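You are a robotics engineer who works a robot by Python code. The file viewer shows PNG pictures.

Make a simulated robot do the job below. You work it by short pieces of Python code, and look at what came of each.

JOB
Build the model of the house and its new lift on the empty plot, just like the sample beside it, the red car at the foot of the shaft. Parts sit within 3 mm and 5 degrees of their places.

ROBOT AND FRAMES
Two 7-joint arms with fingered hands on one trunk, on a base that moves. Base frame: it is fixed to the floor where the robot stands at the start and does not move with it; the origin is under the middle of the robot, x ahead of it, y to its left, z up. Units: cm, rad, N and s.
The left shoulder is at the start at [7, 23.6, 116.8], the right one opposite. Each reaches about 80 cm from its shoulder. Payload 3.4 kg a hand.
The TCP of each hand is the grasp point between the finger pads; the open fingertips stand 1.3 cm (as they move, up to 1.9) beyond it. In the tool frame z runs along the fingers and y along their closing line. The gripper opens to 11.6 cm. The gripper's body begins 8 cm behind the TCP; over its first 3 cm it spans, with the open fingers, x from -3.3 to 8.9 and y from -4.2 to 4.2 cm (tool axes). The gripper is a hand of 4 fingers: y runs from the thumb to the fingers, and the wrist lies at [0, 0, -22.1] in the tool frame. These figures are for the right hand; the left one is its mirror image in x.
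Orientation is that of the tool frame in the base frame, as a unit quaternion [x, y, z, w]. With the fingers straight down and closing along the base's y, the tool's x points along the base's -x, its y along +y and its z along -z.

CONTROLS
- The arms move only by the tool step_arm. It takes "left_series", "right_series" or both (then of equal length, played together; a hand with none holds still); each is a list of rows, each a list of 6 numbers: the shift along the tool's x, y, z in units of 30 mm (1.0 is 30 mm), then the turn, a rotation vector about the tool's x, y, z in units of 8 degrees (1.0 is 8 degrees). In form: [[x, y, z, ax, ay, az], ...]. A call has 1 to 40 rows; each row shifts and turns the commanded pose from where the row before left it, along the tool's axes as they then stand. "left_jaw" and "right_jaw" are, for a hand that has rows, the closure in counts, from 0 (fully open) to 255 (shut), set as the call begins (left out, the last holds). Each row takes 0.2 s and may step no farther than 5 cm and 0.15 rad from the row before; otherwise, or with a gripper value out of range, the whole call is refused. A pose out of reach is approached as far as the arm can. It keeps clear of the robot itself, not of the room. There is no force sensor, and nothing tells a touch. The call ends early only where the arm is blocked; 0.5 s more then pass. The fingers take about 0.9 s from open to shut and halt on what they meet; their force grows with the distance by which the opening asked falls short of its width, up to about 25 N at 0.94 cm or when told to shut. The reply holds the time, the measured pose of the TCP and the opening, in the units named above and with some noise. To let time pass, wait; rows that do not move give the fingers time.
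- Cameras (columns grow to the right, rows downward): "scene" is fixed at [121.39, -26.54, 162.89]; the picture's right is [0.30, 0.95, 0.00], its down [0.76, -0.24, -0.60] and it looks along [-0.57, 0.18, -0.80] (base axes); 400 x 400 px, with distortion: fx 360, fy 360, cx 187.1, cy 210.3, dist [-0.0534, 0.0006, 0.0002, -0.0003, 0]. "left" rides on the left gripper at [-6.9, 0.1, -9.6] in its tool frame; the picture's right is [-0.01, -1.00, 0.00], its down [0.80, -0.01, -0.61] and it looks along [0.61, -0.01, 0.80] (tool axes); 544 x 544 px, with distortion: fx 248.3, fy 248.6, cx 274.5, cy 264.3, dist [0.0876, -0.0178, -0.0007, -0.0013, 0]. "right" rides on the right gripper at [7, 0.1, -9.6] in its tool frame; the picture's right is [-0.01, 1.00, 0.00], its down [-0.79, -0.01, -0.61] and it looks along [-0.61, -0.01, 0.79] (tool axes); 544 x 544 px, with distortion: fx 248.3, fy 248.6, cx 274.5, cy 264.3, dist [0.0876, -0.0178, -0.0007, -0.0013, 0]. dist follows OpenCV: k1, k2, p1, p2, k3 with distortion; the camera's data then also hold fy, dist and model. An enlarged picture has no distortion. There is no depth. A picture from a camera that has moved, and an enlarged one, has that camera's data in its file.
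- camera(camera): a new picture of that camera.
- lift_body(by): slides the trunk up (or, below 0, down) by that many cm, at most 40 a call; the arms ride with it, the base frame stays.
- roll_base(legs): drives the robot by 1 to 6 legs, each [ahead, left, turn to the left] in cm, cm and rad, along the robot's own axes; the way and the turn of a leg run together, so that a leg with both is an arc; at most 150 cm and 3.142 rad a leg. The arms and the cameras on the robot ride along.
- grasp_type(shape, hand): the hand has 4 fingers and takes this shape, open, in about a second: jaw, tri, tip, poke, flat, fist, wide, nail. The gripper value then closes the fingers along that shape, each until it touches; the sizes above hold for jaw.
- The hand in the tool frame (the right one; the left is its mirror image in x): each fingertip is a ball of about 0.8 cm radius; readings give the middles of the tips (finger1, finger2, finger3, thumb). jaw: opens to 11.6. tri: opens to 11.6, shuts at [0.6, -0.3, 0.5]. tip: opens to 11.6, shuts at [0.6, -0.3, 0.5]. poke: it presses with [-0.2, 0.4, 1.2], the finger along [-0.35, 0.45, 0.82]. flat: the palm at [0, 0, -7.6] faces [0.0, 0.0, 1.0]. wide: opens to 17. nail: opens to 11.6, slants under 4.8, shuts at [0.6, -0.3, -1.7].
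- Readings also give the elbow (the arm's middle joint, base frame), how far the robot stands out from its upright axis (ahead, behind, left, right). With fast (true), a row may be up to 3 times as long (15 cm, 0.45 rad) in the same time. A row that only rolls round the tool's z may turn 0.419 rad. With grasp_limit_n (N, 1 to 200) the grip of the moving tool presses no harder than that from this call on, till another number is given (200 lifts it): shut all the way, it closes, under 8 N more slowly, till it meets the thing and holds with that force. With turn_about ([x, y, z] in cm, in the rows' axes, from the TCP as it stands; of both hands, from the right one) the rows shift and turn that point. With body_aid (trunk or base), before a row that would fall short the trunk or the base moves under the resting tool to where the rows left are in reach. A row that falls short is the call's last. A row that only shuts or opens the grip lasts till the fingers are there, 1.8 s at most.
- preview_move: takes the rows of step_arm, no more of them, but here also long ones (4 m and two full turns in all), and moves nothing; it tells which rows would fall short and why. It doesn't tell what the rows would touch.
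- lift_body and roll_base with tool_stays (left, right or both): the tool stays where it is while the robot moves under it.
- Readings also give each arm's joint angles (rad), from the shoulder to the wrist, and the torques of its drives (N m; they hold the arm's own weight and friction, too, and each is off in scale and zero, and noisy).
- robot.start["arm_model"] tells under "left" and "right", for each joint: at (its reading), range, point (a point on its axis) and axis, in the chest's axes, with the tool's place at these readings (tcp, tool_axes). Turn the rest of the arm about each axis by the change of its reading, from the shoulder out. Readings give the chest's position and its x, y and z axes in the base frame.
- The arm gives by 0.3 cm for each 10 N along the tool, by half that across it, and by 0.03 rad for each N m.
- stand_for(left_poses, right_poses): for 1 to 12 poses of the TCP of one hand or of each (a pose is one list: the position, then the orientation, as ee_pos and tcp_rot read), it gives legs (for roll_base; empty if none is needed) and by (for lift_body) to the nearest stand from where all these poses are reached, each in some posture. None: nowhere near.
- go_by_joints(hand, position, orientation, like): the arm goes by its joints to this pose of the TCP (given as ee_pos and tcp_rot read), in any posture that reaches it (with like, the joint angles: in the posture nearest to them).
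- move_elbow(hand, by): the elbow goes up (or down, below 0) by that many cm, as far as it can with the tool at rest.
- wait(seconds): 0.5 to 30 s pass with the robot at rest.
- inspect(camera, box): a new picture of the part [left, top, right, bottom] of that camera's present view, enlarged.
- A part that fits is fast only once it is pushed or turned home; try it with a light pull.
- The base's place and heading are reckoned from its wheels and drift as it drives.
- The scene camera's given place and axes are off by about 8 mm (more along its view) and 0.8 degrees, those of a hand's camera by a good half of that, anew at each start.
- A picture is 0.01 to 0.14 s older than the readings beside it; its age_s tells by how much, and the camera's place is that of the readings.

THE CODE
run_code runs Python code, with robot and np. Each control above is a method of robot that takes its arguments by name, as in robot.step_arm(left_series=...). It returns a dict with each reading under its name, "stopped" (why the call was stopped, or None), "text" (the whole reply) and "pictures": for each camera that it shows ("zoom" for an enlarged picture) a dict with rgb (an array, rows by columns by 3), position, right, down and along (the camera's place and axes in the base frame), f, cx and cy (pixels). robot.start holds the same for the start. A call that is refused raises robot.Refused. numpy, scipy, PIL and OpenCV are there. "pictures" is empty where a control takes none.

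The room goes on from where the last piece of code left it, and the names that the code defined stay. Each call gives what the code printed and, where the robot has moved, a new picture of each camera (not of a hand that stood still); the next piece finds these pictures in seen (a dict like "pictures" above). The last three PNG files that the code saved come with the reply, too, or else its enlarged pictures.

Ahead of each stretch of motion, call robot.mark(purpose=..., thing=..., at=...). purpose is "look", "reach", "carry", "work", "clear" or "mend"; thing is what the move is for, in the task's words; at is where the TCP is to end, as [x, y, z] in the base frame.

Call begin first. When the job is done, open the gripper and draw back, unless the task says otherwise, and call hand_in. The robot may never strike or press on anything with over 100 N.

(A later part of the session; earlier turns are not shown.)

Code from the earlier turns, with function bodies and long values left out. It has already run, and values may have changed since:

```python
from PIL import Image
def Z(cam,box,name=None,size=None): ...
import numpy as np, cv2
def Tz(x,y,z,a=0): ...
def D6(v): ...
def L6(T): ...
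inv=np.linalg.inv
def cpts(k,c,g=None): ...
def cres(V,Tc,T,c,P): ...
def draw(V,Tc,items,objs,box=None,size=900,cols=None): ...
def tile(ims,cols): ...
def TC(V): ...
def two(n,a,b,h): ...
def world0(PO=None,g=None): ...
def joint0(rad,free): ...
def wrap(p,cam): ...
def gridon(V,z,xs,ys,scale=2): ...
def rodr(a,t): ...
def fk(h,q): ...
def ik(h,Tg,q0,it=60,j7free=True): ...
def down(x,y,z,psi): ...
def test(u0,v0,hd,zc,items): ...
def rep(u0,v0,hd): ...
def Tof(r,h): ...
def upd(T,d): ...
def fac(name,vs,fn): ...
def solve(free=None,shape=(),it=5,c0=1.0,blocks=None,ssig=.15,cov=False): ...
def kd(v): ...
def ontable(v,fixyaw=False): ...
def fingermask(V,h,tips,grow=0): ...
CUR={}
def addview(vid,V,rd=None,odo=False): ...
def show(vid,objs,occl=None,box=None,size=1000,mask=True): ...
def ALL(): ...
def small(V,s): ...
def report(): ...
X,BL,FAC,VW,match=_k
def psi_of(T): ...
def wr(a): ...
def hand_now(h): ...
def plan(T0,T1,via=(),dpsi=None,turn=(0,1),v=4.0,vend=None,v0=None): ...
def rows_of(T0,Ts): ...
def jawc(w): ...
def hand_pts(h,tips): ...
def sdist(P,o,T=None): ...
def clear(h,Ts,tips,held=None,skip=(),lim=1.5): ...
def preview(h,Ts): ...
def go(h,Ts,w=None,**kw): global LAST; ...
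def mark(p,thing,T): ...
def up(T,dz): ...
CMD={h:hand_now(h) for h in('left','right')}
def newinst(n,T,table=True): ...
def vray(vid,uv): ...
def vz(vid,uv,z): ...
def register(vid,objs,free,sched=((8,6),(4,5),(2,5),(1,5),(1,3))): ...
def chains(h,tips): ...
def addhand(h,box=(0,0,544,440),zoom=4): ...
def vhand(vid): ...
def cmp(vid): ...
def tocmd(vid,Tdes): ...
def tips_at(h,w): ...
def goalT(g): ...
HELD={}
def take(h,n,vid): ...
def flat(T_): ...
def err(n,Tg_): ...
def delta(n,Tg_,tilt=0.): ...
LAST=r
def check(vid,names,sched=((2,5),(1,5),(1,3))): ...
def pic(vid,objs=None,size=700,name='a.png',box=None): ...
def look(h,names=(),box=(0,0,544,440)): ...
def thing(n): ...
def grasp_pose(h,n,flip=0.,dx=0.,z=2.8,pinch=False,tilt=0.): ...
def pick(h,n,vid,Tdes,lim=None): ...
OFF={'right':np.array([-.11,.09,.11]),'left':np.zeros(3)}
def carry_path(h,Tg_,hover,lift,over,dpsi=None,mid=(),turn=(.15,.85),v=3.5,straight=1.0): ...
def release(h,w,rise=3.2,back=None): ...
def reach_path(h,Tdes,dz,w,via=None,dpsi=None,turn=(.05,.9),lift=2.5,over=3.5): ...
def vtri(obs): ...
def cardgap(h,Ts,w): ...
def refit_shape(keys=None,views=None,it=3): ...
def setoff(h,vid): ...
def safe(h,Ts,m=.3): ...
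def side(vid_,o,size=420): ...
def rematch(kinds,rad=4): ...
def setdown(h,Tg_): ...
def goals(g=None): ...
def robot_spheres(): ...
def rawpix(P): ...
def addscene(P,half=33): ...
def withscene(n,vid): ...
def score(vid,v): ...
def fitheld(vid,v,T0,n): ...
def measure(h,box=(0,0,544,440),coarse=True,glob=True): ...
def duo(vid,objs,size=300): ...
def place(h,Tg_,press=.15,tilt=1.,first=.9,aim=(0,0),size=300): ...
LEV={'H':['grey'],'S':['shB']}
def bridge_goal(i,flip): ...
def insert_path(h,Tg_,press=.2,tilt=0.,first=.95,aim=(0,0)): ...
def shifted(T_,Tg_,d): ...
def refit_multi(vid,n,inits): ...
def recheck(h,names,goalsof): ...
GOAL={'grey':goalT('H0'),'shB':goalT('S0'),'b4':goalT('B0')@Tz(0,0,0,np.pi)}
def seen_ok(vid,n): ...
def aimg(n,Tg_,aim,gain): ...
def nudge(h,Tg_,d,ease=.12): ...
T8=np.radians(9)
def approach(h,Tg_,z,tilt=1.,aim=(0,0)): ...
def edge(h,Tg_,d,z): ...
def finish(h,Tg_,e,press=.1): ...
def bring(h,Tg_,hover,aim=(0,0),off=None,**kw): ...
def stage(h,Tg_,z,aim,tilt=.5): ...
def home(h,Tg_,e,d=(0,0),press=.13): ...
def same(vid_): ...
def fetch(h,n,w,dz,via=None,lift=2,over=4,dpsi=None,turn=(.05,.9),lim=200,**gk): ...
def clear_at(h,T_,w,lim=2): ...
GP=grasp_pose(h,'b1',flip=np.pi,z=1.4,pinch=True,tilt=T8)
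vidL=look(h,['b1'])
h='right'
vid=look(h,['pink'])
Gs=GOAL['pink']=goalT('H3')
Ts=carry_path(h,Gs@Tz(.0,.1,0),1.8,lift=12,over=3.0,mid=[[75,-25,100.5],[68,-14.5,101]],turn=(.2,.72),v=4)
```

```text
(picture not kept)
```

```python
vid,e=bring(h,Gs,1.8,aim=(0,.1),lift=12,over=3.0,mid=[[75,-25,100.5],[68,-14.5,101]],turn=(.2,.72),v=4)
vid,e=stage(h,Gs,.95,(-.05,.04),tilt=.6)
```

```text
20 psi -69.3 [ 60.789 -17.126  97.884] {'held-teal@8': (1.76, 19), 'held-b3@11': (0.6, 19), 'table': 1.92, 'other hand': 10.2} every row is in reach
t 244.1 rows 20 stopped None width 4.44 | cam-cmd [-0.209  0.272  0.12 ] [-0.06 -0.13  0.02] | read-cam [ 0.07 -0.03  0.08] q [ 1.38  0.71 -1.4   2.35 -1.64  1.71  1.7 ] chest 120.28
R124 off [-0.153  0.308  0.172]
scene adds (199, np.float64(0.19)) shift [-0.006  0.011 -0.013  0.147  0.044  0.014]
in-hand change [ 0.09  -0.085  0.032  0.453 -0.018 -0.435] score 0.77 n 387
pink vs goal (cm, deg) [ 0.035 -0.038  1.924  0.502 -0.124 -0.36 ]
t 245.4 rows 5 stopped None width 4.44 | cam-cmd [-0.138  0.395  0.129] [0.08 0.09 0.18] | read-cam [-0.05 -0.2   0.09] q [ 1.35  0.71 -1.41  2.34 -1.67  1.69  1.68] chest 120.28
R126 off [-0.179  0.309  0.127]
scene adds (194, np.float64(0.13)) shift [ 0.004  0.007  0.01   0.163 -0.015  0.024]
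in-hand change [ 0.007 -0.003  0.019 -0.041 -0.029  0.053] score 0.8 n 393
pink vs goal (cm, deg) [-0.067  0.007  0.923  0.02   0.181  0.198]
at 245 s; pictures: scene, right, a.png
```

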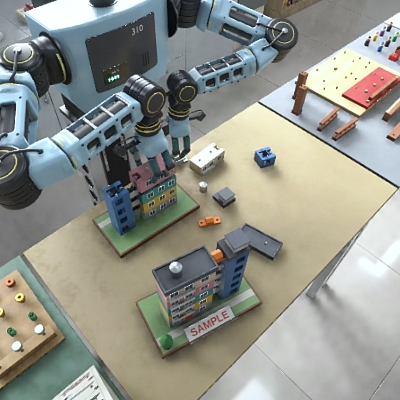

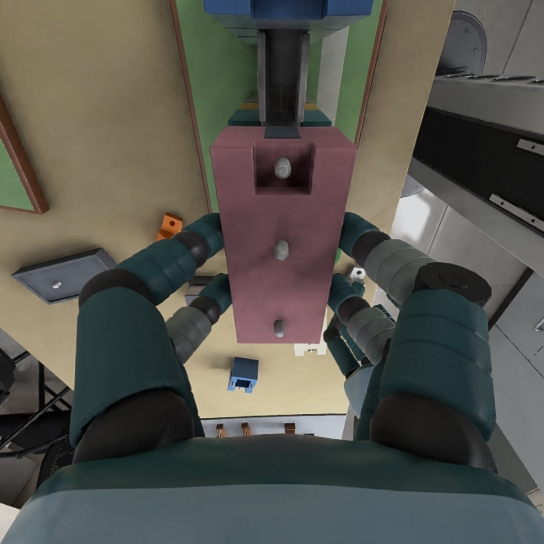

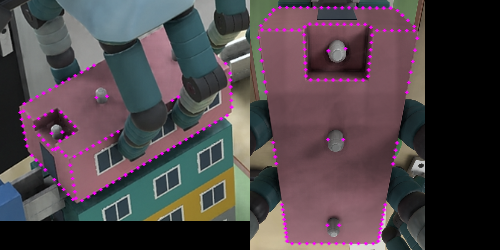

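```python
vid,e=home(h,Gs,e,d=(0,0))
assert abs(e[2])<.08 and np.abs(e[:2]).max()<.13
release(h,6.4,rise=3.0); LEV['H'].append('pink')
vid=recheck(h,['pink','shD'],GOAL); duo(vid,[CUR['pink']],250)
T1=down(81,-42,104,np.radians(-55))
Ts=plan(CMD[h],T1,via=[CMD[h][:3,3]+[0,0,3.5],[72,-26,105]]); print(clear(h,Ts,LAST['right_fingertips'],lim=3)); safe(h,Ts,1.0)
mark('clear',thing('pink'),T1); go(h,Ts)
```

```text
t 246.7 rows 5 stopped None width 4.44 | cam-cmd [-0.194  0.175  0.138] [0.07 0.01 0.18] | read-cam [0.07 0.   0.04] q [ 1.34  0.72 -1.43  2.34 -1.7   1.67  1.67] chest 120.29
R128 off [-0.157  0.222  0.23 ]
scene adds (190, np.float64(0.16)) shift [ 0.004  0.01   0.007  0.162 -0.044 -0.004]
in-hand change [ 0.009  0.012  0.019  0.153 -0.18  -0.044] score 0.78 n 388
pink vs goal (cm, deg) [ 0.034  0.014 -0.008  0.265 -0.053  0.153]
release {'pink@3': (0.52, 2), 'table': 14.59, 'other hand': 9.8}
t 249.4 rows 6 stopped None width 6.44 | cam-cmd [-0.066  0.282 -0.032] [0.12 0.13 0.2 ] | read-cam [-0.15 -0.07  0.08] q [ 1.38  0.71 -1.37  2.35 -1.61  1.72  1.69] chest 120.28
0.8 0.89 pink vs goal (cm, deg) [ 0.031  0.008 -0.016  0.097 -0.044  0.187]
0.9 0.86 shD vs goal (cm, deg) [-0.013 -0.031 -0.025  0.044 -0.023 -0.11 ]
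{'pink@5': (1.62, 0), 'table': 17.85, 'other hand': 10.4}
t 252.2 rows 11 stopped None width 6.44 | cam-cmd [0.019 0.249 0.092] [-0.1   0.17  0.08] | read-cam [-0.11 -0.05  0.02] q [ 1.34  1.55 -1.15  2.   -1.49  1.75  0.29] chest 120.26
at 252 s; pictures: scene, right, a.png
```

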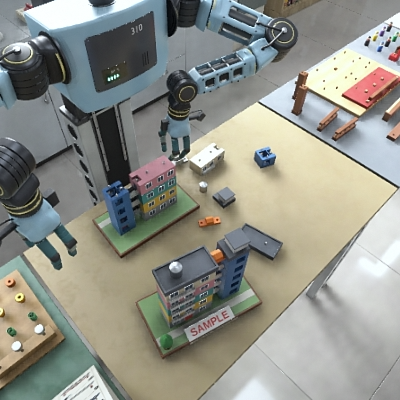

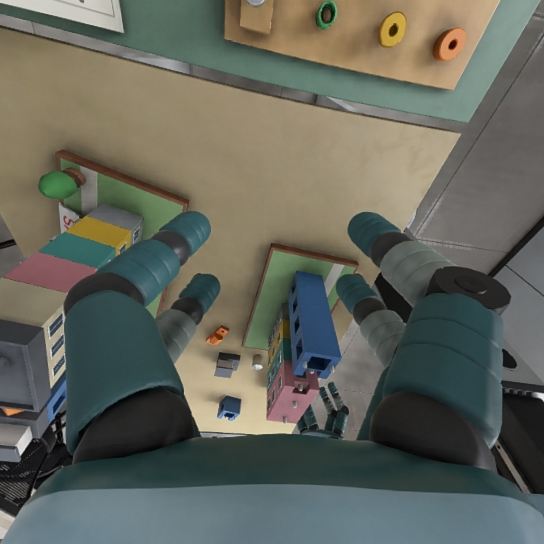

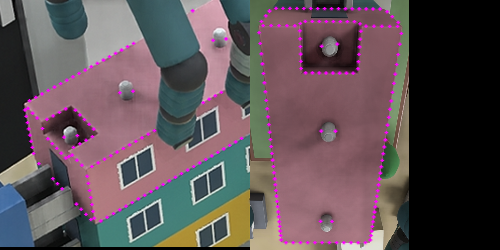

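```python
h='left'; vid=look(h,['b1']); setoff(h,vid); seen_ok(vid,'b1')
pick(h,'b1',vid,grasp_pose(h,'b1',flip=np.pi,z=1.4,pinch=True,tilt=T8),lim=7)
Gs=bridge_goal(3,0); OFF[h]=np.array([-.13,.02,.0])
Ts=carry_path(h,Gs@Tz(-.22,-.1,0),2.0,lift=3.6,over=3.0,mid=[[50,-6,88.5],[53,-5,99],[57,-10,104]],dpsi=np.radians(-170.5),turn=(.25,.88),v=4); Image.fromarray(seen['scene']['rgb'][:8,:8]).save('a.png')
```

```text
L132 vision - cmd [-0.17  0.16  0.02] [ 0.2  -0.07 -0.1 ]
L132 vision - camN [ 0.08 -0.05 -0.03] [ 0.07 -0.    0.06]
L132 vision - read [-0.04  0.06 -0.07] [-0.01  0.04 -0.02]
b1@0 moved [-0.001 -0.     0.001 -0.001 -0.001 -0.005] 287 of 290 med 0.45
score 0.78
{'beige@0': (0.87, 4), 'b1@0': (0.27, 4), 'table': 0.49, 'other hand': 43.6}
t 253.9 rows 5 stopped None width 2.75 | cam-cmd [-0.075  0.185  0.045] [ 0.05  0.03 -0.23] | read-cam [ 0.04 -0.1  -0.07] q [ 1.21  0.67 -1.99  2.42 -2.26  1.24  1.62] chest 120.26
t 255.2 rows 1 stopped None width 1.1 | cam-cmd [-0.076  0.213  0.028] [ 0.03  0.05 -0.22] | read-cam [ 0.03 -0.09 -0.07] q [ 1.21  0.67 -1.99  2.42 -2.26  1.23  1.62] chest 120.26
[[-1.91, 1.7, 0.47], [1.92, 0.67, 0.42], [1.85, -0.65, 0.5], [-1.89, -1.79, 0.5]]
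peg span 4.568 holes 4.593 shift [ 0.013 -0.001 -0.   ]
30 psi 110.4 [ 62.453 -21.618 100.157] {'beige@0': (0.9, 0), 'held-beige@0': (0.78, 3), 'held-pink@5': (1.24, 29), 'held-shD@6': (1.26, 29), 'table': 0.67, 'other hand': 12.0} every row is in reach
at 255 s; pictures: scene, left, a.png
```

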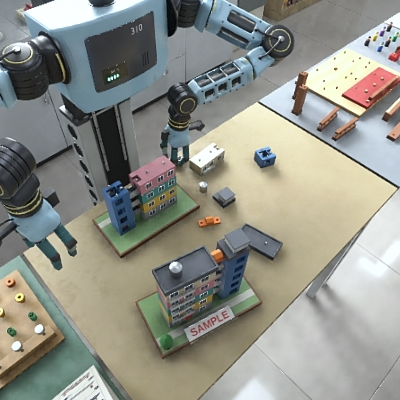

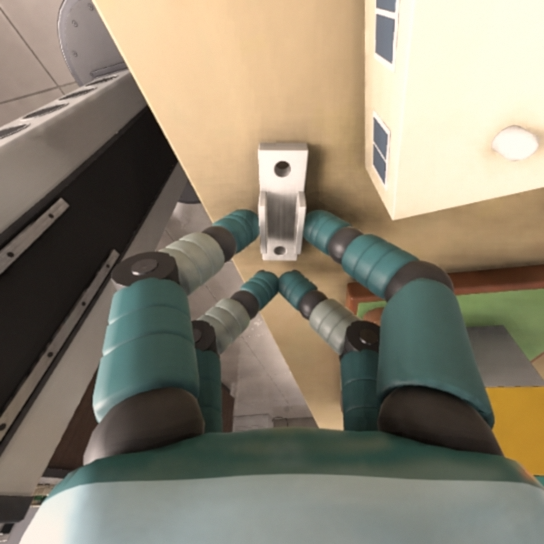

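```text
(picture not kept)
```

```python
kw=dict(lift=4.6,over=3.0,mid=[[49,-7.2,89.8],[53,-5,99],[57,-10,104]],dpsi=np.radians(-170.5),turn=(.28,.88),v=4)
vid,e=bring(h,Gs,2.0,aim=(-.22,-.1),**kw); print(LAST['left_fingertips'])
vid,e=stage(h,Gs,1.08,(-.07,0.0),tilt=1.)
```

```text
31 psi 110.4 [ 62.453 -21.618 100.157] {'beige@0': (0.9, 0), 'held-beige@0': (1.73, 3), 'held-pink@5': (1.24, 30), 'held-shD@6': (1.26, 30), 'table': 0.67, 'other hand': 12.0} every row is in reach
t 262.1 rows 31 stopped None width 1.12 | cam-cmd [-0.136  0.061  0.004] [-0.07 -0.01 -0.02] | read-cam [0.04 0.13 0.07] q [ 1.71 -0.29 -1.6   1.47 -1.43  1.68 -1.48] chest 120.1
L133 off [-0.117  0.095  0.076]
scene adds (113, np.float64(0.22)) shift [-0.053 -0.001 -0.09  -0.117  0.981 -0.103]
in-hand change [ 0.082 -0.013  0.015 -0.599  0.768  0.346] score 0.65 n 278
b1 vs goal (cm, deg) [-0.204 -0.076  2.091 -0.561  0.784  0.271]
[[-1.91, 1.5, 0.46], [1.95, 0.52, 0.32], [1.93, -0.49, 0.47], [-1.95, -1.62, 0.43]]
t 263.6 rows 5 stopped None width 1.12 | cam-cmd [-0.178  0.077  0.222] [-0.21  0.14 -0.33] | read-cam [ 0.05 -0.07 -0.16] q [ 1.69 -0.28 -1.62  1.48 -1.45  1.65 -1.48] chest 120.1
L135 off [-0.108  0.016  0.121]
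scene adds (106, np.float64(0.2)) shift [-0.033 -0.002 -0.054 -0.115  0.436 -0.063]
in-hand change [ 0.015  0.005  0.021  0.152 -0.129 -0.076] score 0.75 n 278
b1 vs goal (cm, deg) [ 0.029 -0.026  1.153  0.008 -0.283 -0.315]
at 264 s; pictures: scene, left, a.png
```

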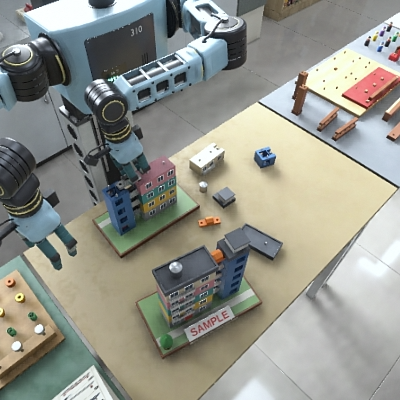

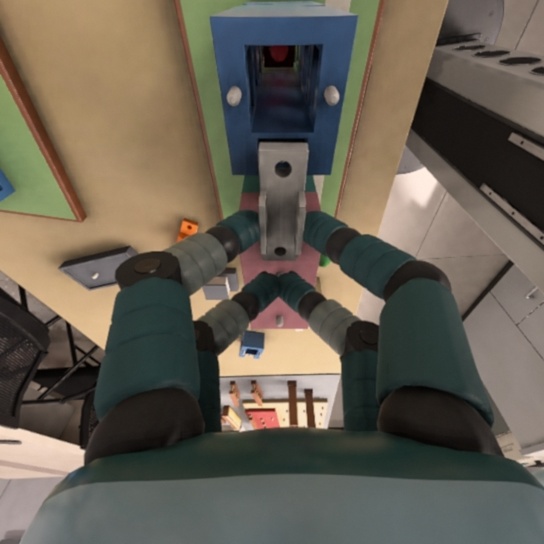

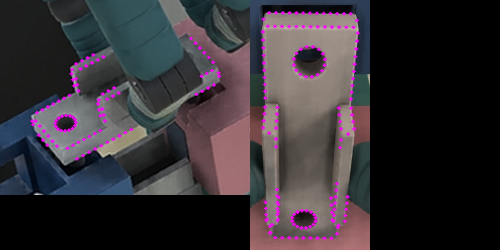

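```python
vid,e=edge(h,Gs,(-.025,.015),.9)
if -.06<e[0]<.02 and abs(e[1])<.055 and abs(e[5])<1:
    vid,e=edge(h,Gs,(0,0),.58)
    if e[2]<.69 and abs(e[4])<1.5: vid,e=finish(h,Gs,e)
```

```text
t 264.3 rows 2 stopped None width 1.12 | cam-cmd [-0.294 -0.027  0.046] [-0.27  0.11 -0.23] | read-cam [ 0.05 -0.01  0.11] q [ 1.69 -0.28 -1.62  1.48 -1.45  1.64 -1.48] chest 120.1
L137 off [-0.187 -0.     0.095]
scene adds (94, np.float64(0.19)) shift [-0.036 -0.003 -0.058 -0.133  0.494 -0.023]
in-hand change [-0.005 -0.002 -0.004 -0.16   0.085  0.042] score 0.76 n 275
b1 vs goal (cm, deg) [-0.012 -0.092  0.871 -0.154 -0.219 -0.25 ]
asked [-0.025  0.015] got [-0.041 -0.066]
at 264 s; pictures: scene, a.png
```

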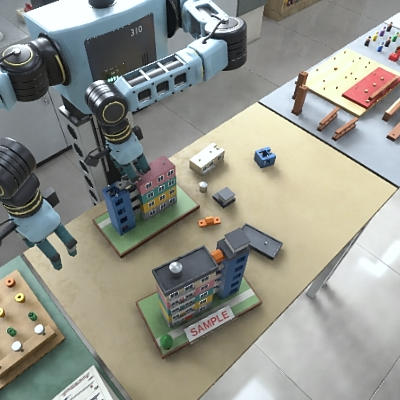

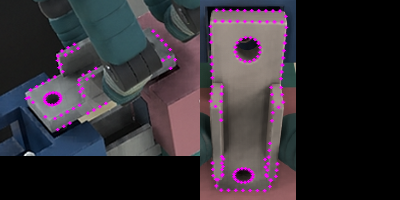

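```python
def edge2(h,Tg_,d,z):
    n=HELD[h][0]; e=L6(inv(Tg_)@X[CUR[n]]); T0=CMD[h].copy(); dz=z-e[2]
    go(h,[shifted(T0,Tg_,(d[0],d[1],dz*.1)),shifted(T0,Tg_,(d[0],d[1],dz*.5)),shifted(T0,Tg_,(d[0],d[1],dz))])
    vid=measure(h); e2=err(n,Tg_); print('asked',np.round(d,3),'got',(e2[:2]-e[:2]).round(3)); duo(vid,[CUR[n]],250); return vid,e2
vid,e=edge2(h,Gs,(-.005,.065),.6)
if e[2]<.69 and abs(e[4])<1.2: vid,e=finish(h,Gs,e)
```

```text
t 265.3 rows 3 stopped None width 1.12 | cam-cmd [-0.072 -0.166  0.129] [-0.18  0.1  -0.3 ] | read-cam [-0.1   0.12 -0.04] q [ 1.68 -0.28 -1.63  1.48 -1.46  1.64 -1.48] chest 120.1
L139 off [-0.1   -0.03   0.067]
scene adds (90, np.float64(0.46)) shift [-0.063 -0.007 -0.108 -0.328  0.834 -0.105]
in-hand change [-0.033  0.004  0.029  0.139  5.546  0.117] score 0.68 n 241
b1 vs goal (cm, deg) [ 0.006  0.049  0.599 -0.007  5.367 -0.132]
asked [-0.005  0.065] got [0.018 0.141]
at 265 s; pictures: scene, left, a.png
```

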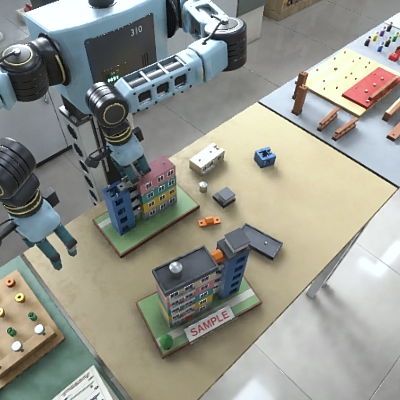

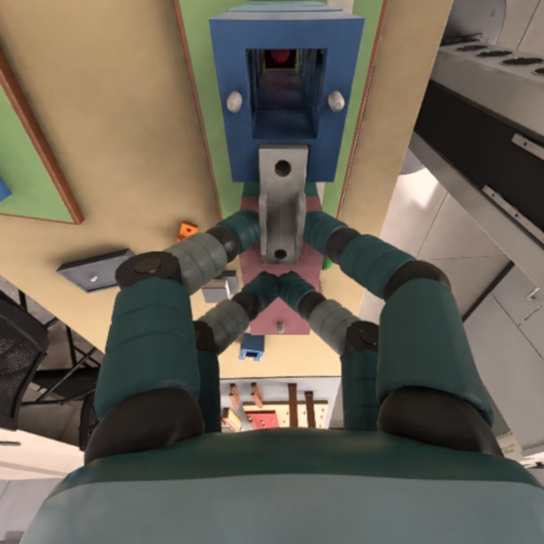

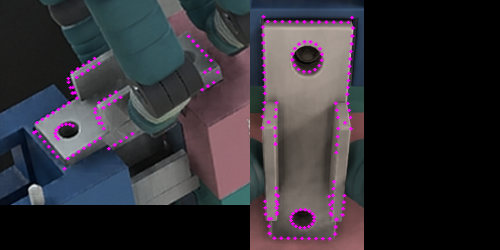

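```python
print(refit_multi(vid,'b1',[Gs@D6(np.array([0,.03,z,0,np.radians(p),0])) for z,p in((.6,3),(.55,4.5),(.5,6))])); e=err('b1',Gs)
a_=Z('left',[236,205,326,295])['rgb']
c=rawpix(X[CUR['b1']][:3,3]); c_=Z('scene',[int(c[0]-16),int(c[1]-16),int(c[0]+16),int(c[1]+16)])['rgb']
Image.fromarray(np.hstack([cv2.resize(a_,(700,700),interpolation=cv2.INTER_CUBIC),cv2.resize(c_,(700,700),interpolation=cv2.INTER_CUBIC)])).save('a.png')
```

```text
1.5008388521598082
b1 vs goal (cm, deg) [-0.074  0.047  0.574  0.08   4.262 -0.09 ]
at 265 s; pictures: a.png
```

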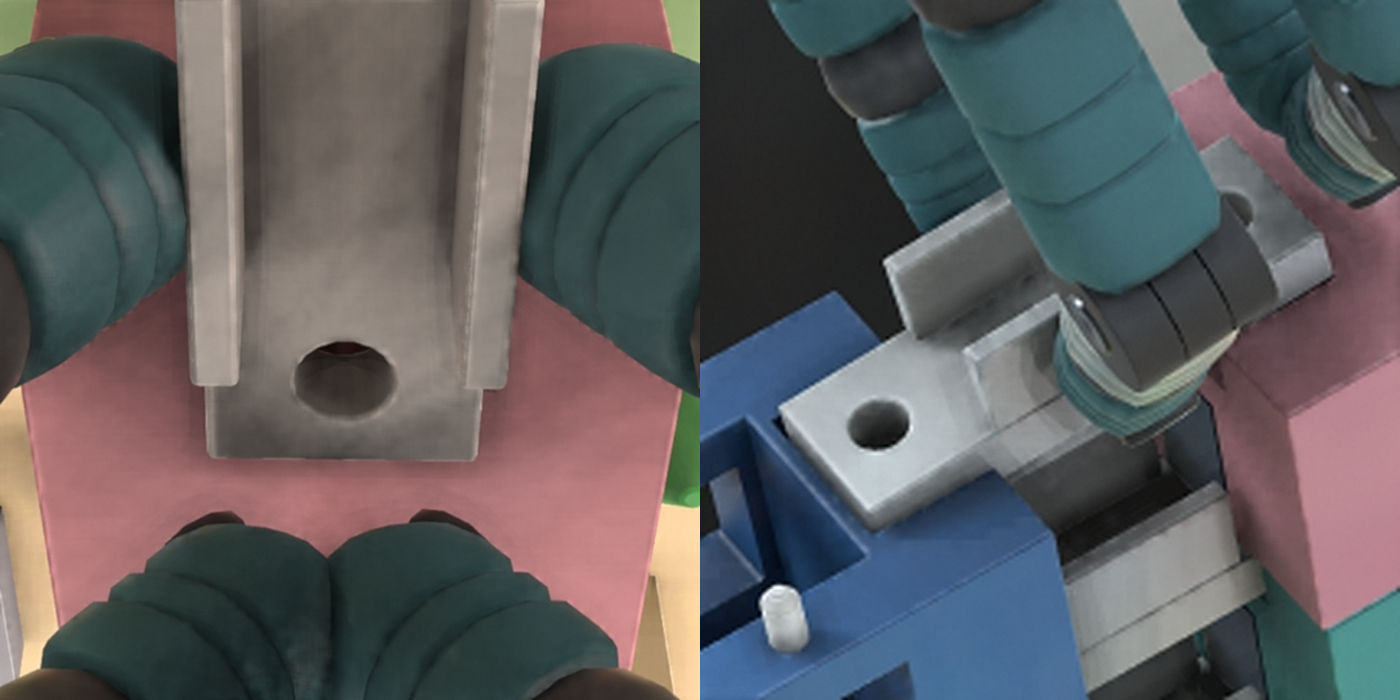

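```python
T0=CMD[h].copy(); mark('mend',thing('b1'),T0)
go(h,[shifted(T0,Gs,(.05,-.01,.02)),shifted(T0,Gs,(.10,-.02,.02)),shifted(T0,Gs,(.10,-.02,-.1))])
vid=measure(h); print(refit_multi(vid,'b1',[Gs@D6(np.array([0,.03,z,0,np.radians(p),0])) for z,p in((.48,1),(.48,3.5),(.48,6))])); e=err('b1',Gs); duo(vid,[CUR['b1']],350)
```

```text
t 266.2 rows 3 stopped None width 1.12 | cam-cmd [-0.161 -0.146  0.08 ] [-0.27 -0.03 -0.35] | read-cam [0.08 0.15 0.09] q [ 1.68 -0.29 -1.63  1.48 -1.46  1.64 -1.48] chest 120.1
L141 off [-0.118 -0.009  0.105]
scene adds (93, np.float64(0.17)) shift [-0.045 -0.006 -0.069 -0.199  0.71   0.027]
in-hand change [ 0.072 -0.007  0.01  -0.31  -2.968  0.036] score 0.74 n 254
1.6084361180466116
b1 vs goal (cm, deg) [ 0.073  0.011  0.515 -0.198  1.236 -0.084]
at 266 s; pictures: scene, a.png
```

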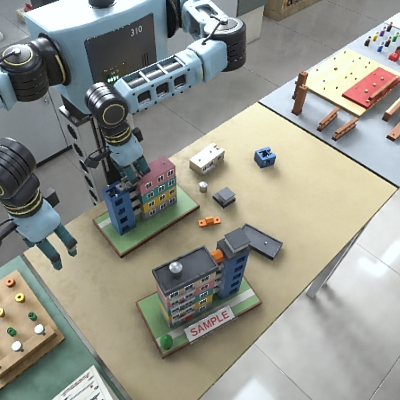

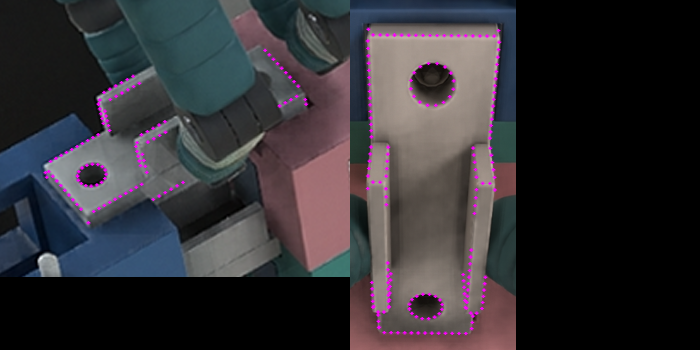

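```python
T0=CMD[h].copy(); dz=e[2]+.1; mark('carry',thing('b1'),up(T0,-dz))
go(h,[shifted(T0,Gs,(-.04*f,0,-dz*f)) for f in(.3,.65,1)]); vid=measure(h); e=err('b1',Gs); duo(vid,[CUR['b1']],350)
assert abs(e[2])<.08 and abs(e[4])<1.2
release(h,2.9,rise=2.6); GOAL['b1']=goalT('B3')
vid=recheck(h,['pink','shD','b1'],GOAL); duo(vid,[CUR[n] for n in('pink','shD','b1')],450)
for fl in(0,np.pi): print(fl,clear_at(h,grasp_pose(h,'beige',flip=fl,dx=0,z=2.7),6.4))
```

```text
t 267.1 rows 3 stopped None width 1.12 | cam-cmd [-0.054 -0.006  0.127] [-0.13  0.03 -0.3 ] | read-cam [0.02 0.02 0.05] q [ 1.67 -0.28 -1.64  1.48 -1.46  1.62 -1.48] chest 120.1
L143 off [-0.11   0.026  0.151]
scene adds (88, np.float64(0.28)) shift [ 0.044  0.002  0.051 -0.052 -0.284  0.038]
in-hand change [ 0.031  0.002  0.05   0.522 -1.185  0.045] score 0.73 n 249
b1 vs goal (cm, deg) [ 0.037  0.034 -0.002  0.362 -0.003 -0.048]
release {'pink@5': (0.18, 0), 'b1@6': (0.34, 1), 'table': 16.35, 'other hand': 12.2}
t 269.4 rows 6 stopped None width 2.95 | cam-cmd [-0.145  0.058  0.159] [-0.18 -0.01 -0.32] | read-cam [ 0.27 -0.04 -0.07] q [ 1.71 -0.28 -1.59  1.47 -1.43  1.67 -1.49] chest 120.1
0.85 0.89 pink vs goal (cm, deg) [ 0.018  0.008 -0.016  0.163 -0.037  0.169]
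0.79 0.87 shD vs goal (cm, deg) [ 0.011 -0.041 -0.017  0.002 -0.021 -0.133]
0.72 0.89 b1 vs goal (cm, deg) [ 0.046  0.023 -0.005  0.039  0.028 -0.645]
0 {'beige@0': (0.7, 0), 'table': 1.85, 'other hand': 43.5}
3.141592653589793 {'beige@0': (0.7, 0), 'table': 1.85, 'other hand': 47.2}
at 269 s; pictures: scene, left, a.png
```

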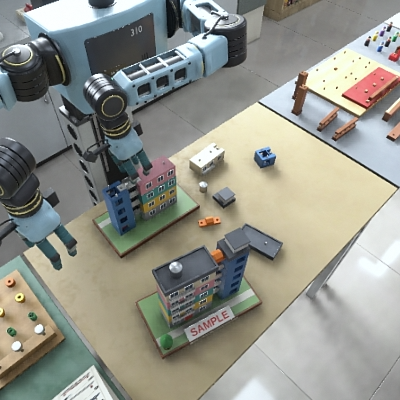

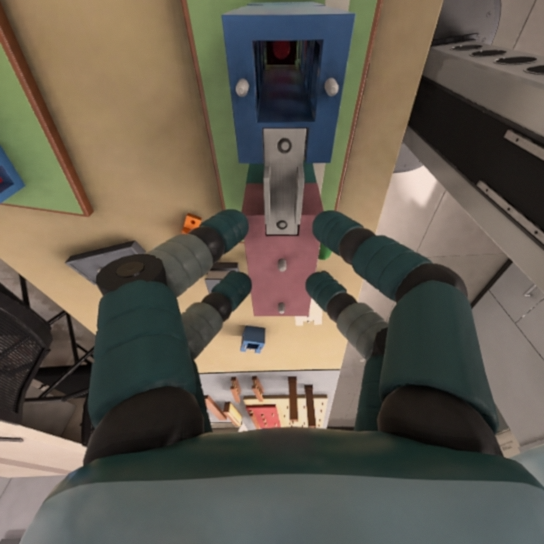

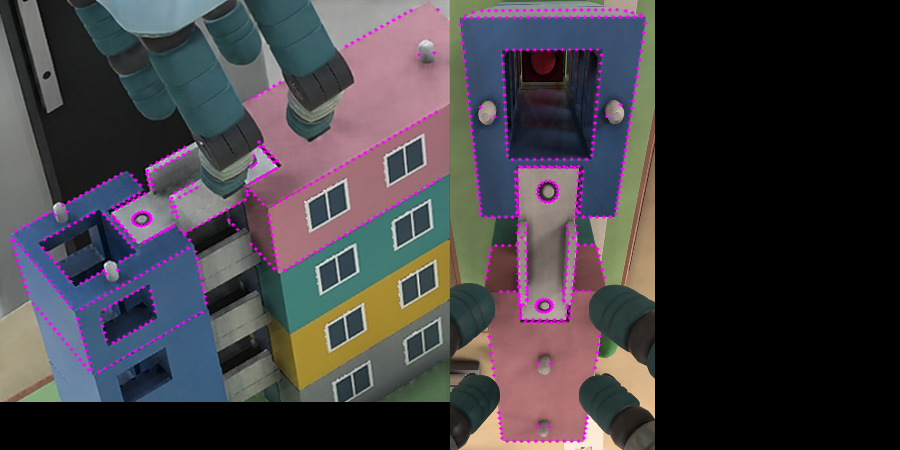

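```python
fetch(h,'beige',6.4,3.9,via=[[57,-6,103],[53,2,94]],lift=2,over=2.2,flip=0,dx=0,z=2.7)
Gs=GOAL['beige']=goalT('H4'); OFF[h]=np.array([-.13,.02,.08])
kw=dict(lift=5.5,over=3.0,mid=[[54,3,92],[58,0,103.5],[59.5,-9,105]],dpsi=np.radians(173.3),turn=(.15,.85),v=4)
Ts=carry_path(h,Gs@Tz(-.2,0,0),1.8,**kw)
```

```text
13 psi 117.7 [47.493  3.039 87.029] {'beige@0': (2.32, 12), 'table': 5.72, 'other hand': 12.3} {'table': 19.27, 'other hand': 12.3} every row is in reach
t 273.3 rows 13 stopped None width 6.4 | cam-cmd [-0.169  0.034  0.145] [-0.11  0.08 -0.3 ] | read-cam [ 0.16 -0.05 -0.26] q [ 1.41  0.95 -1.89  2.47 -1.99  1.37 -1.52] chest 120.27
L147 vision - cmd [-0.03 -0.06  0.04] [-0.    0.06 -0.25]
L147 vision - camN [ 0.14 -0.09 -0.1 ] [ 0.1  -0.02  0.05]
L147 vision - read [-0.02 -0.04  0.16] [ 0.04 -0.1  -0.16]
beige@0 moved [ 0.001 -0.001 -0.    -0.001  0.001 -0.004] 330 of 332 med 0.71
score 0.73
{'beige@0': (0.54, 3), 'table': 1.78, 'other hand': 43.3}
t 274.7 rows 5 stopped None width 6.4 | cam-cmd [-0.041  0.119  0.098] [-0.04  0.19 -0.57] | read-cam [-0.06 -0.08  0.05] q [ 1.34  0.92 -1.97  2.39 -2.11  1.29 -1.52] chest 120.51
t 276.1 rows 1 stopped None width 4.39 | cam-cmd [-0.019  0.147  0.102] [ 0.01  0.17 -0.56] | read-cam [-0.07 -0.07  0.05] q [ 1.34  0.92 -1.97  2.39 -2.11  1.3  -1.52] chest 120.51
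[[-1.94, 2.96, 0.52], [1.94, 2.98, 0.51], [1.91, -2.92, 0.44], [-1.91, -2.93, 0.39]]
30 psi -68.9 [ 60.671 -16.725 101.689] {'held-pink@6': (1.76, 29), 'held-b1@8': (0.71, 29), 'table': 1.92, 'other hand': 22.4} every row is in reach
at 276 s; pictures: scene, left, a.png
```

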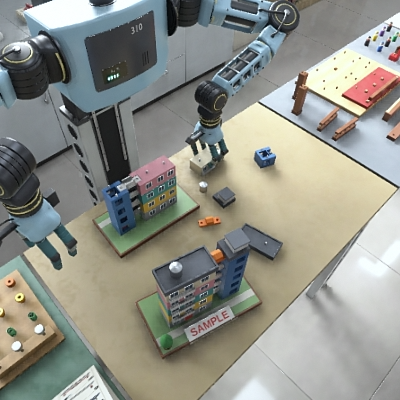

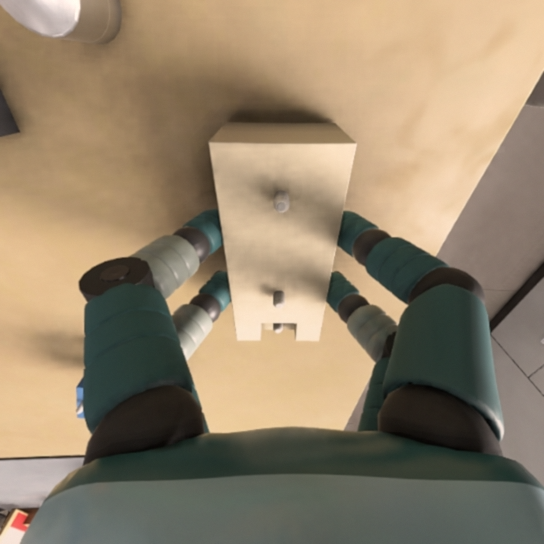

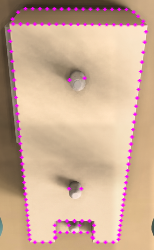

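```python
vid,e=bring(h,Gs,1.8,aim=(-.2,0),**kw)
vid,e=stage(h,Gs,.95,(-.08,0),tilt=.6); duo(vid,[CUR['beige'],CUR['pink']],400)
```

```text
30 psi -68.9 [ 60.671 -16.725 101.689] {'held-pink@6': (1.76, 29), 'held-b1@8': (0.71, 29), 'table': 1.92, 'other hand': 22.4} every row is in reach
t 282.9 rows 30 stopped None width 4.4 | cam-cmd [ 0.212  0.096 -0.03 ] [-0.08 -0.35 -0.26] | read-cam [-0.23 -0.03  0.  ] q [ 1.76  0.03 -1.59  1.81 -1.4   1.51  1.7 ] chest 120.24
L148 off [ 0.068  0.048 -0.038]
scene adds (197, np.float64(0.26)) shift [ 0.002  0.013 -0.001  0.193 -0.089 -0.026]
in-hand change [-0.121 -0.036 -0.004  0.471  0.375  0.563] score 0.8 n 330
beige vs goal (cm, deg) [-0.272  0.172  1.678  0.688  0.3    0.362]
t 284.7 rows 5 stopped None width 4.4 | cam-cmd [-0.009  0.117  0.029] [-0.01  0.12  0.09] | read-cam [ 0.09 -0.16  0.04] q [ 1.74  0.02 -1.6   1.8  -1.4   1.5   1.7 ] chest 120.24
L150 off [0.052 0.033 0.023]
scene adds (198, np.float64(0.25)) shift [ 0.008  0.004 -0.012  0.089 -0.098 -0.005]
in-hand change [ 0.006 -0.004 -0.012  0.01  -0.022  0.043] score 0.81 n 336
beige vs goal (cm, deg) [-0.072 -0.044  1.    -0.066  0.189  0.382]
at 285 s; pictures: scene, left, a.png
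```

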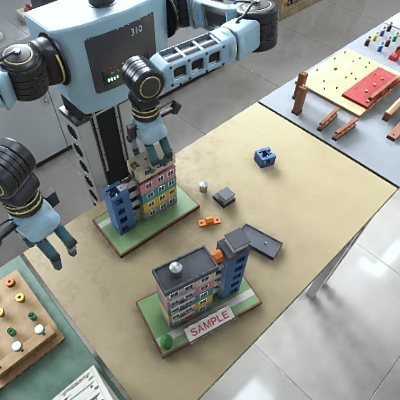

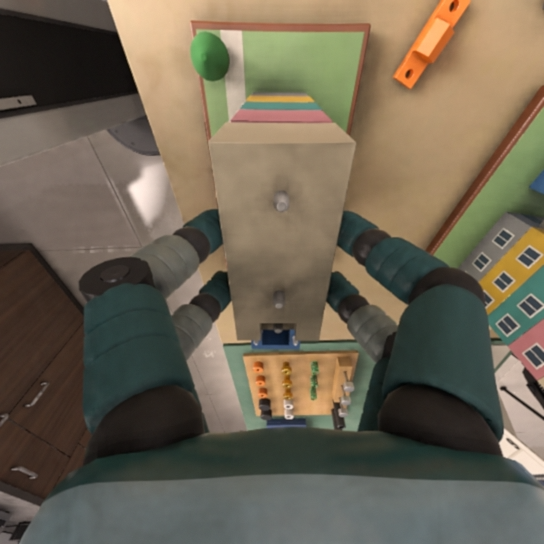

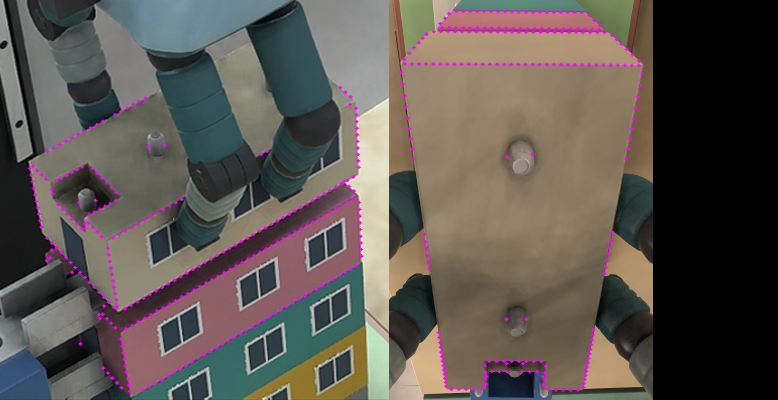

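```python
vid,e=home(h,Gs,e,d=(0,.02))
assert abs(e[2])<.08 and np.abs(e[:2]).max()<.13
release(h,6.4,rise=3.0); LEV['H'].append('beige')
vid=recheck(h,['beige','pink'],GOAL)
fetch(h,'shC',5.9,3.9,via=[[56,0,103]],lift=2,over=7,flip=0,dx=.1,z=2.8)
Gs=GOAL['shC']=goalT('S4'); OFF[h]=np.array([-.12,.06,.02])
kw=dict(lift=12,over=3.0,mid=[[64,3,104],[70,-15,107],[67,-23,107]],turn=(.15,.8),v=4)
Ts=carry_path(h,Gs@Tz(-.05,0,0),1.85,**kw)
```

```text
t 286.2 rows 5 stopped None width 4.39 | cam-cmd [-0.048  0.147  0.853] [-0.04 -0.14  0.13] | read-cam [-0.09 -0.17  0.03] q [ 1.74  0.03 -1.61  1.81 -1.41  1.49  1.7 ] chest 120.13
L152 off [-0.051  0.09   0.828]
scene adds (198, np.float64(0.23)) shift [-0.001 -0.007  0.006 -0.091  0.041 -0.009]
in-hand change [-0.007  0.009  0.075 -0.276 -0.161  0.014] score 0.81 n 319
beige vs goal (cm, deg) [-0.165 -0.076  0.75  -0.054 -0.054  0.407]
Traceback (most recent call last):
  File "code105", line 3, in <module>
    assert abs(e[2])<.08 and np.abs(e[:2]).max()<.13
           ^^^^^^^^^^^^^^^^^^^^^^^^^^^^^^^^^^^^^^^^^
AssertionError
at 286 s; pictures: scene, left, a.png
```

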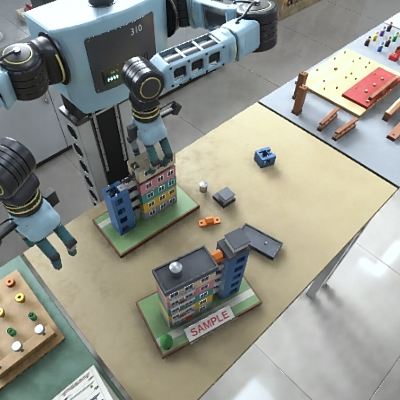

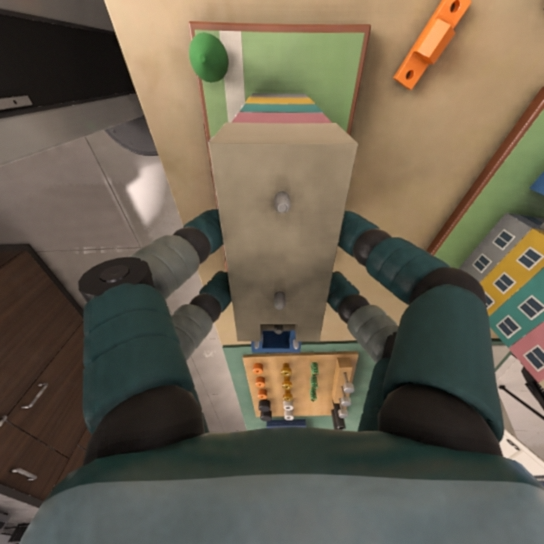

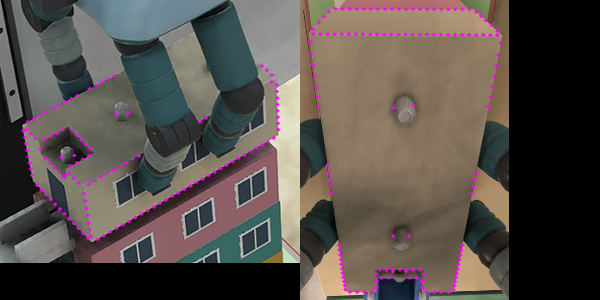

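```python
T0=CMD[h].copy(); mark('mend',thing('beige'),T0)
go(h,[shifted(T0,Gs,(0,0,.45)),shifted(T0,Gs,(0,0,.85)),shifted(T0,Gs,(.06,.04,.85)),shifted(T0,Gs,(.12,.07,.8)),shifted(T0,Gs,(.12,.07,.6))])
vid=measure(h); e=err('beige',Gs); duo(vid,[CUR['beige']],250)
```

```text
t 287.7 rows 5 stopped None width 4.39 | cam-cmd [-0.122  0.291  0.067] [-0.    0.13  0.13] | read-cam [ 0.07 -0.23  0.  ] q [ 1.74  0.02 -1.61  1.8  -1.41  1.49  1.7 ] chest 120.19
L154 off [-0.045  0.077  0.014]
scene adds (193, np.float64(0.22)) shift [ 0.008  0.013 -0.018  0.189 -0.144  0.015]
in-hand change [ 0.002  0.015 -0.069  0.216  0.33  -0.021] score 0.81 n 330
beige vs goal (cm, deg) [-0.035 -0.004  0.467 -0.097  0.387  0.385]
at 288 s; pictures: scene, a.png
```

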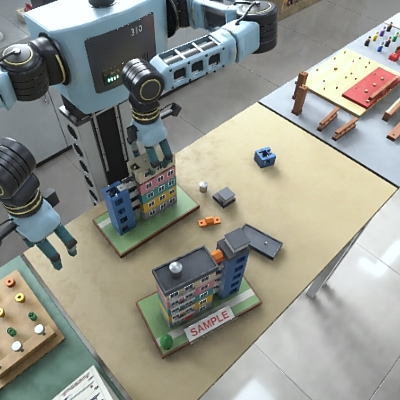

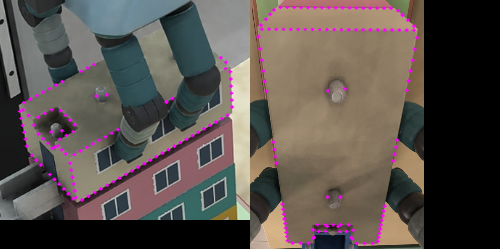

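```python
mark('carry',thing('beige'),up(CMD[h],-.6)); vid,e=finish(h,Gs,e,press=.13)
assert abs(e[2])<.08 and np.abs(e[:2]).max()<.13
release(h,6.4,rise=3.0); LEV['H'].append('beige')
vid=recheck(h,['beige','pink'],GOAL)
fetch(h,'shC',5.9,3.9,via=[[56,0,103]],lift=2,over=7,flip=0,dx=.1,z=2.8)
Gs=GOAL['shC']=goalT('S4'); OFF[h]=np.array([-.12,.06,.02])
kw=dict(lift=12,over=3.0,mid=[[64,3,104],[70,-15,107],[67,-23,107]],turn=(.15,.8),v=4)
Ts=carry_path(h,Gs@Tz(-.05,0,0),1.85,**kw)
```

```text
t 288.7 rows 3 stopped None width 4.39 | cam-cmd [-0.055  0.151  0.188] [-0.06 -0.05  0.1 ] | read-cam [-0.05 -0.06 -0.09] q [ 1.73  0.02 -1.62  1.81 -1.42  1.48  1.7 ] chest 120.2
L156 off [-0.079  0.049  0.111]
scene adds (194, np.float64(0.64)) shift [ 0.001  0.017 -0.008  0.231 -0.266  0.011]
in-hand change [-0.006  0.01   0.02   0.198 -0.19   0.024] score 0.78 n 322
beige vs goal (cm, deg) [-0.033 -0.032 -0.013  0.163  0.306  0.462]
release {'beige@5': (0.59, 1), 'table': 18.56, 'other hand': 22.2}
t 291.1 rows 6 stopped None width 6.51 | cam-cmd [-0.096  0.189  0.077] [-0.01  0.09  0.12] | read-cam [ 0.11 -0.09 -0.19] q [ 1.77  0.03 -1.57  1.8  -1.37  1.53  1.69] chest 120.19
0.78 0.9 beige vs goal (cm, deg) [-0.052 -0.034 -0.026  0.036  0.012  0.497]
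0.92 0.89 pink vs goal (cm, deg) [-0.05   0.005 -0.012  0.245 -0.031  0.362]
15 psi -84.5 [52.496 20.704 87.223] {'beige@7': (1.6, 0), 'shC@0': (2.34, 14), 'table': 5.9, 'other hand': 22.4} {'table': 21.84, 'other hand': 22.4} every row is in reach
t 295.2 rows 15 stopped None width 5.87 | cam-cmd [0.092 0.216 0.138] [-0.07 -0.19  0.05] | read-cam [ 0.01 -0.04 -0.06] q [ 1.5   1.25 -1.85  2.08 -1.76  1.28  0.52] chest 120.2
L160 vision - cmd [0.09 0.07 0.11] [-0.15 -0.14  0.06]
L160 vision - camN [ 0.   -0.15 -0.03] [-0.09  0.04  0.01]
L160 vision - read [-0.01 -0.11  0.03] [ 0.08 -0.05 -0.04]
shC@0 moved [-0.     0.002  0.001  0.     0.002 -0.003] 381 of 381 med 0.38
score 0.84
{'shC@0': (0.4, 4), 'table': 1.8, 'other hand': 59.5}
t 296.7 rows 5 stopped None width 5.87 | cam-cmd [0.043 0.128 0.001] [-0.3   0.24  0.1 ] | read-cam [ 0.08 -0.16 -0.19] q [ 1.41  1.2  -1.88  2.01 -1.83  1.19  0.53] chest 120.2
t 298.2 rows 1 stopped None width 4.04 | cam-cmd [0.027 0.179 0.021] [-0.29  0.22  0.11] | read-cam [ 0.08 -0.1  -0.21] q [ 1.41  1.2  -1.88  2.01 -1.83  1.19  0.53] chest 120.2
[[-1.87, 2.87, 0.54], [1.89, 2.76, 0.51], [1.9, -2.63, 0.42], [-1.89, -2.72, 0.42]]
23 psi -69.2 [ 64.668 -27.271 101.904] {'held-shD@7': (1.25, 22), 'held-b1@8': (0.73, 22), 'table': 1.94, 'other hand': 11.9} every row is in reach
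at 298 s; pictures: scene, left, a.png
```

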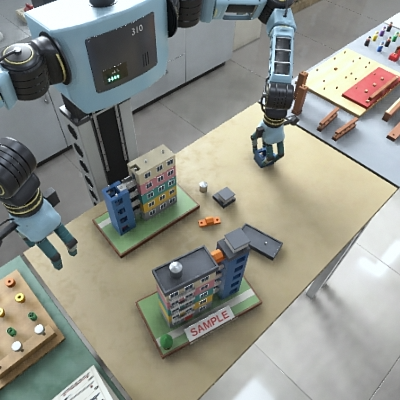

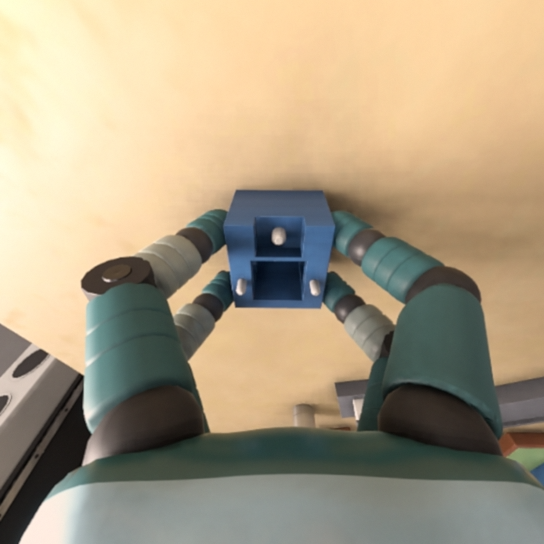

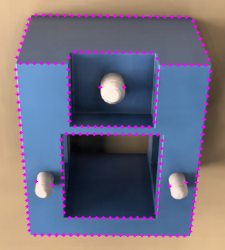

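```python
vid,e=bring(h,Gs,1.85,aim=(-.05,0),**kw)
def refresh(vid,names):
    "let placed parts near the work slide in x, y and yaw, from the present two views"
    vs=[]
    for n in names:
        T_=X[CUR[n]]; old=CUR[n]; v=newinst(n,T_,table=False); T0=Tz(T_[0,3],T_[1,3],T_[2,3],psi_of(T_)); BL.pop((vid,old),None); BL.pop((measure.sv,old),None)
        fac('p:'+v,[v],lambda T,T0=T0:L6(inv(T0)@T)/[.1,.1,.02,.002,.002,.015]); vs.append(v)
    for rad in(4,3): match(vid,vs,rad,ALL()); match(measure.sv,vs,3,ALL(),step=5); solve(vs,it=4)
    for n in names: err(n,GOAL[n])
refresh(vid,['shD','b1','beige'])
lo=L6(inv(GOAL['shD'])@X[CUR['shD']])[:2]; want=lo+np.clip(np.array([.01,0])-lo,-.03,.03); print('want',want)
vid,e=stage(h,Gs,.95,tuple(want+[-.02,0]),tilt=.8)
```

```text
23 psi -69.2 [ 64.668 -27.271 101.904] {'held-shD@7': (1.25, 22), 'held-b1@8': (0.73, 22), 'table': 1.94, 'other hand': 11.9} every row is in reach
t 303.6 rows 23 stopped None width 4.04 | cam-cmd [-0.073  0.143 -0.019] [ 0.06 -0.09 -0.05] | read-cam [ 0.14 -0.11  0.03] q [ 1.78 -0.39 -1.6   1.31 -1.35  1.52  1.62] chest 120.27
L161 off [-0.002  0.106  0.028]
scene adds (136, np.float64(0.18)) shift [-0.007 -0.007  0.016 -0.067 -0.122 -0.095]
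in-hand change [-0.041 -0.039  0.232  0.702  1.014  0.485] score 0.83 n 379
shC vs goal (cm, deg) [-0.09   0.097  2.09   0.858  0.982  0.487]
shD vs goal (cm, deg) [ 0.016 -0.026 -0.024 -0.018 -0.042 -0.077]
b1 vs goal (cm, deg) [-0.024  0.031 -0.014  0.019 -0.061 -0.853]
beige vs goal (cm, deg) [-0.055 -0.043 -0.022  0.064  0.009  0.571]
want [0.01 0.  ]
t 305.3 rows 5 stopped None width 4.04 | cam-cmd [-0.053  0.024  0.067] [ 0.24  0.03 -0.13] | read-cam [ 0.1  -0.16  0.02] q [ 1.76 -0.39 -1.62  1.32 -1.36  1.49  1.6 ] chest 120.27
L163 off [ 0.04   0.037 -0.018]
scene adds (130, np.float64(0.1)) shift [-0.005 -0.004  0.015 -0.008 -0.165 -0.093]
in-hand change [-0.003  0.002  0.003  0.022 -0.034 -0.034] score 0.82 n 378
shC vs goal (cm, deg) [ 0.06   0.007  0.909  0.046  0.299 -0.124]
at 305 s; pictures: scene, left, a.png
```

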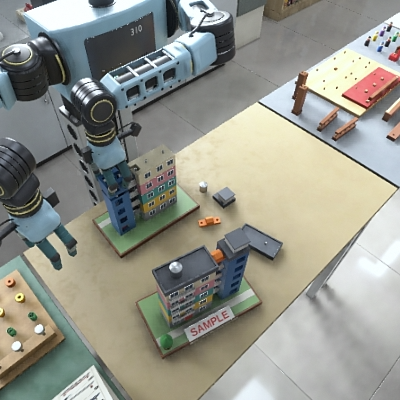

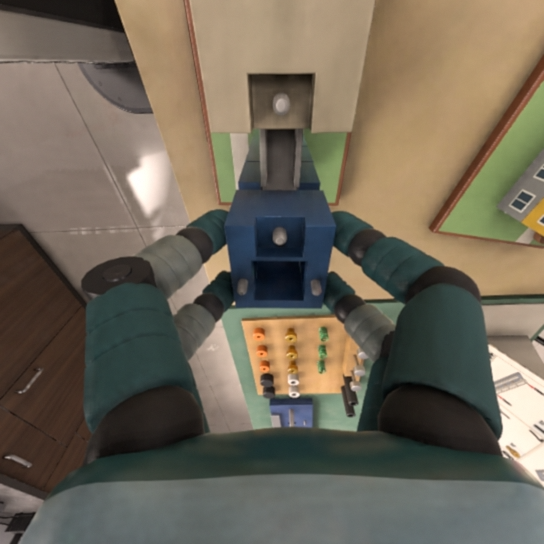

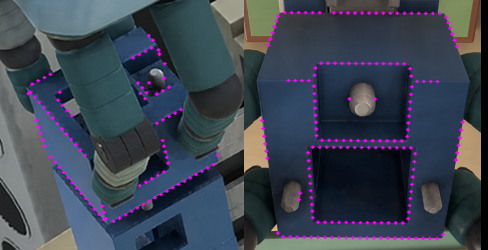

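```python
vid,e=edge2(h,Gs,(-.02,-.015),.5)
assert e[2]<.62
vid,e=finish(h,Gs,e,press=.13)
assert abs(e[2])<.08 and np.abs(e[:2]).max()<.13
release(h,5.9,rise=3.0); LEV['S'].append('shC')
vid=recheck(h,['shC','beige','shD'],GOAL)
T12=np.radians(12); GP=grasp_pose(h,'ob',flip=np.pi,z=1.2,pinch=True,tilt=T12); print(clear_at(h,GP,2.9,4))
Ts=reach_path(h,GP,4.0,2.9,via=[[71,-17,106.5],[72,-6,100]],lift=2.5,over=6)
```

```text
t 306.3 rows 3 stopped None width 4.04 | cam-cmd [-0.058  0.059  0.179] [ 0.07 -0.06 -0.22] | read-cam [ 0.01 -0.15 -0.03] q [ 1.75 -0.38 -1.62  1.32 -1.37  1.48  1.61] chest 120.27
L165 off [-0.043  0.057  0.118]
scene adds (130, np.float64(0.07)) shift [-0.005 -0.003  0.015  0.006 -0.163 -0.075]
in-hand change [ 0.001  0.004 -0.002  0.05  -0.054  0.033] score 0.8 n 380
shC vs goal (cm, deg) [-0.007 -0.074  0.634  0.099  0.229 -0.069]
asked [-0.02  -0.015] got [-0.067 -0.081]
Traceback (most recent call last):
  File "code109", line 3, in <module>
    assert e[2]<.62
           ^^^^^^^^
AssertionError
at 306 s; pictures: scene, a.png
```

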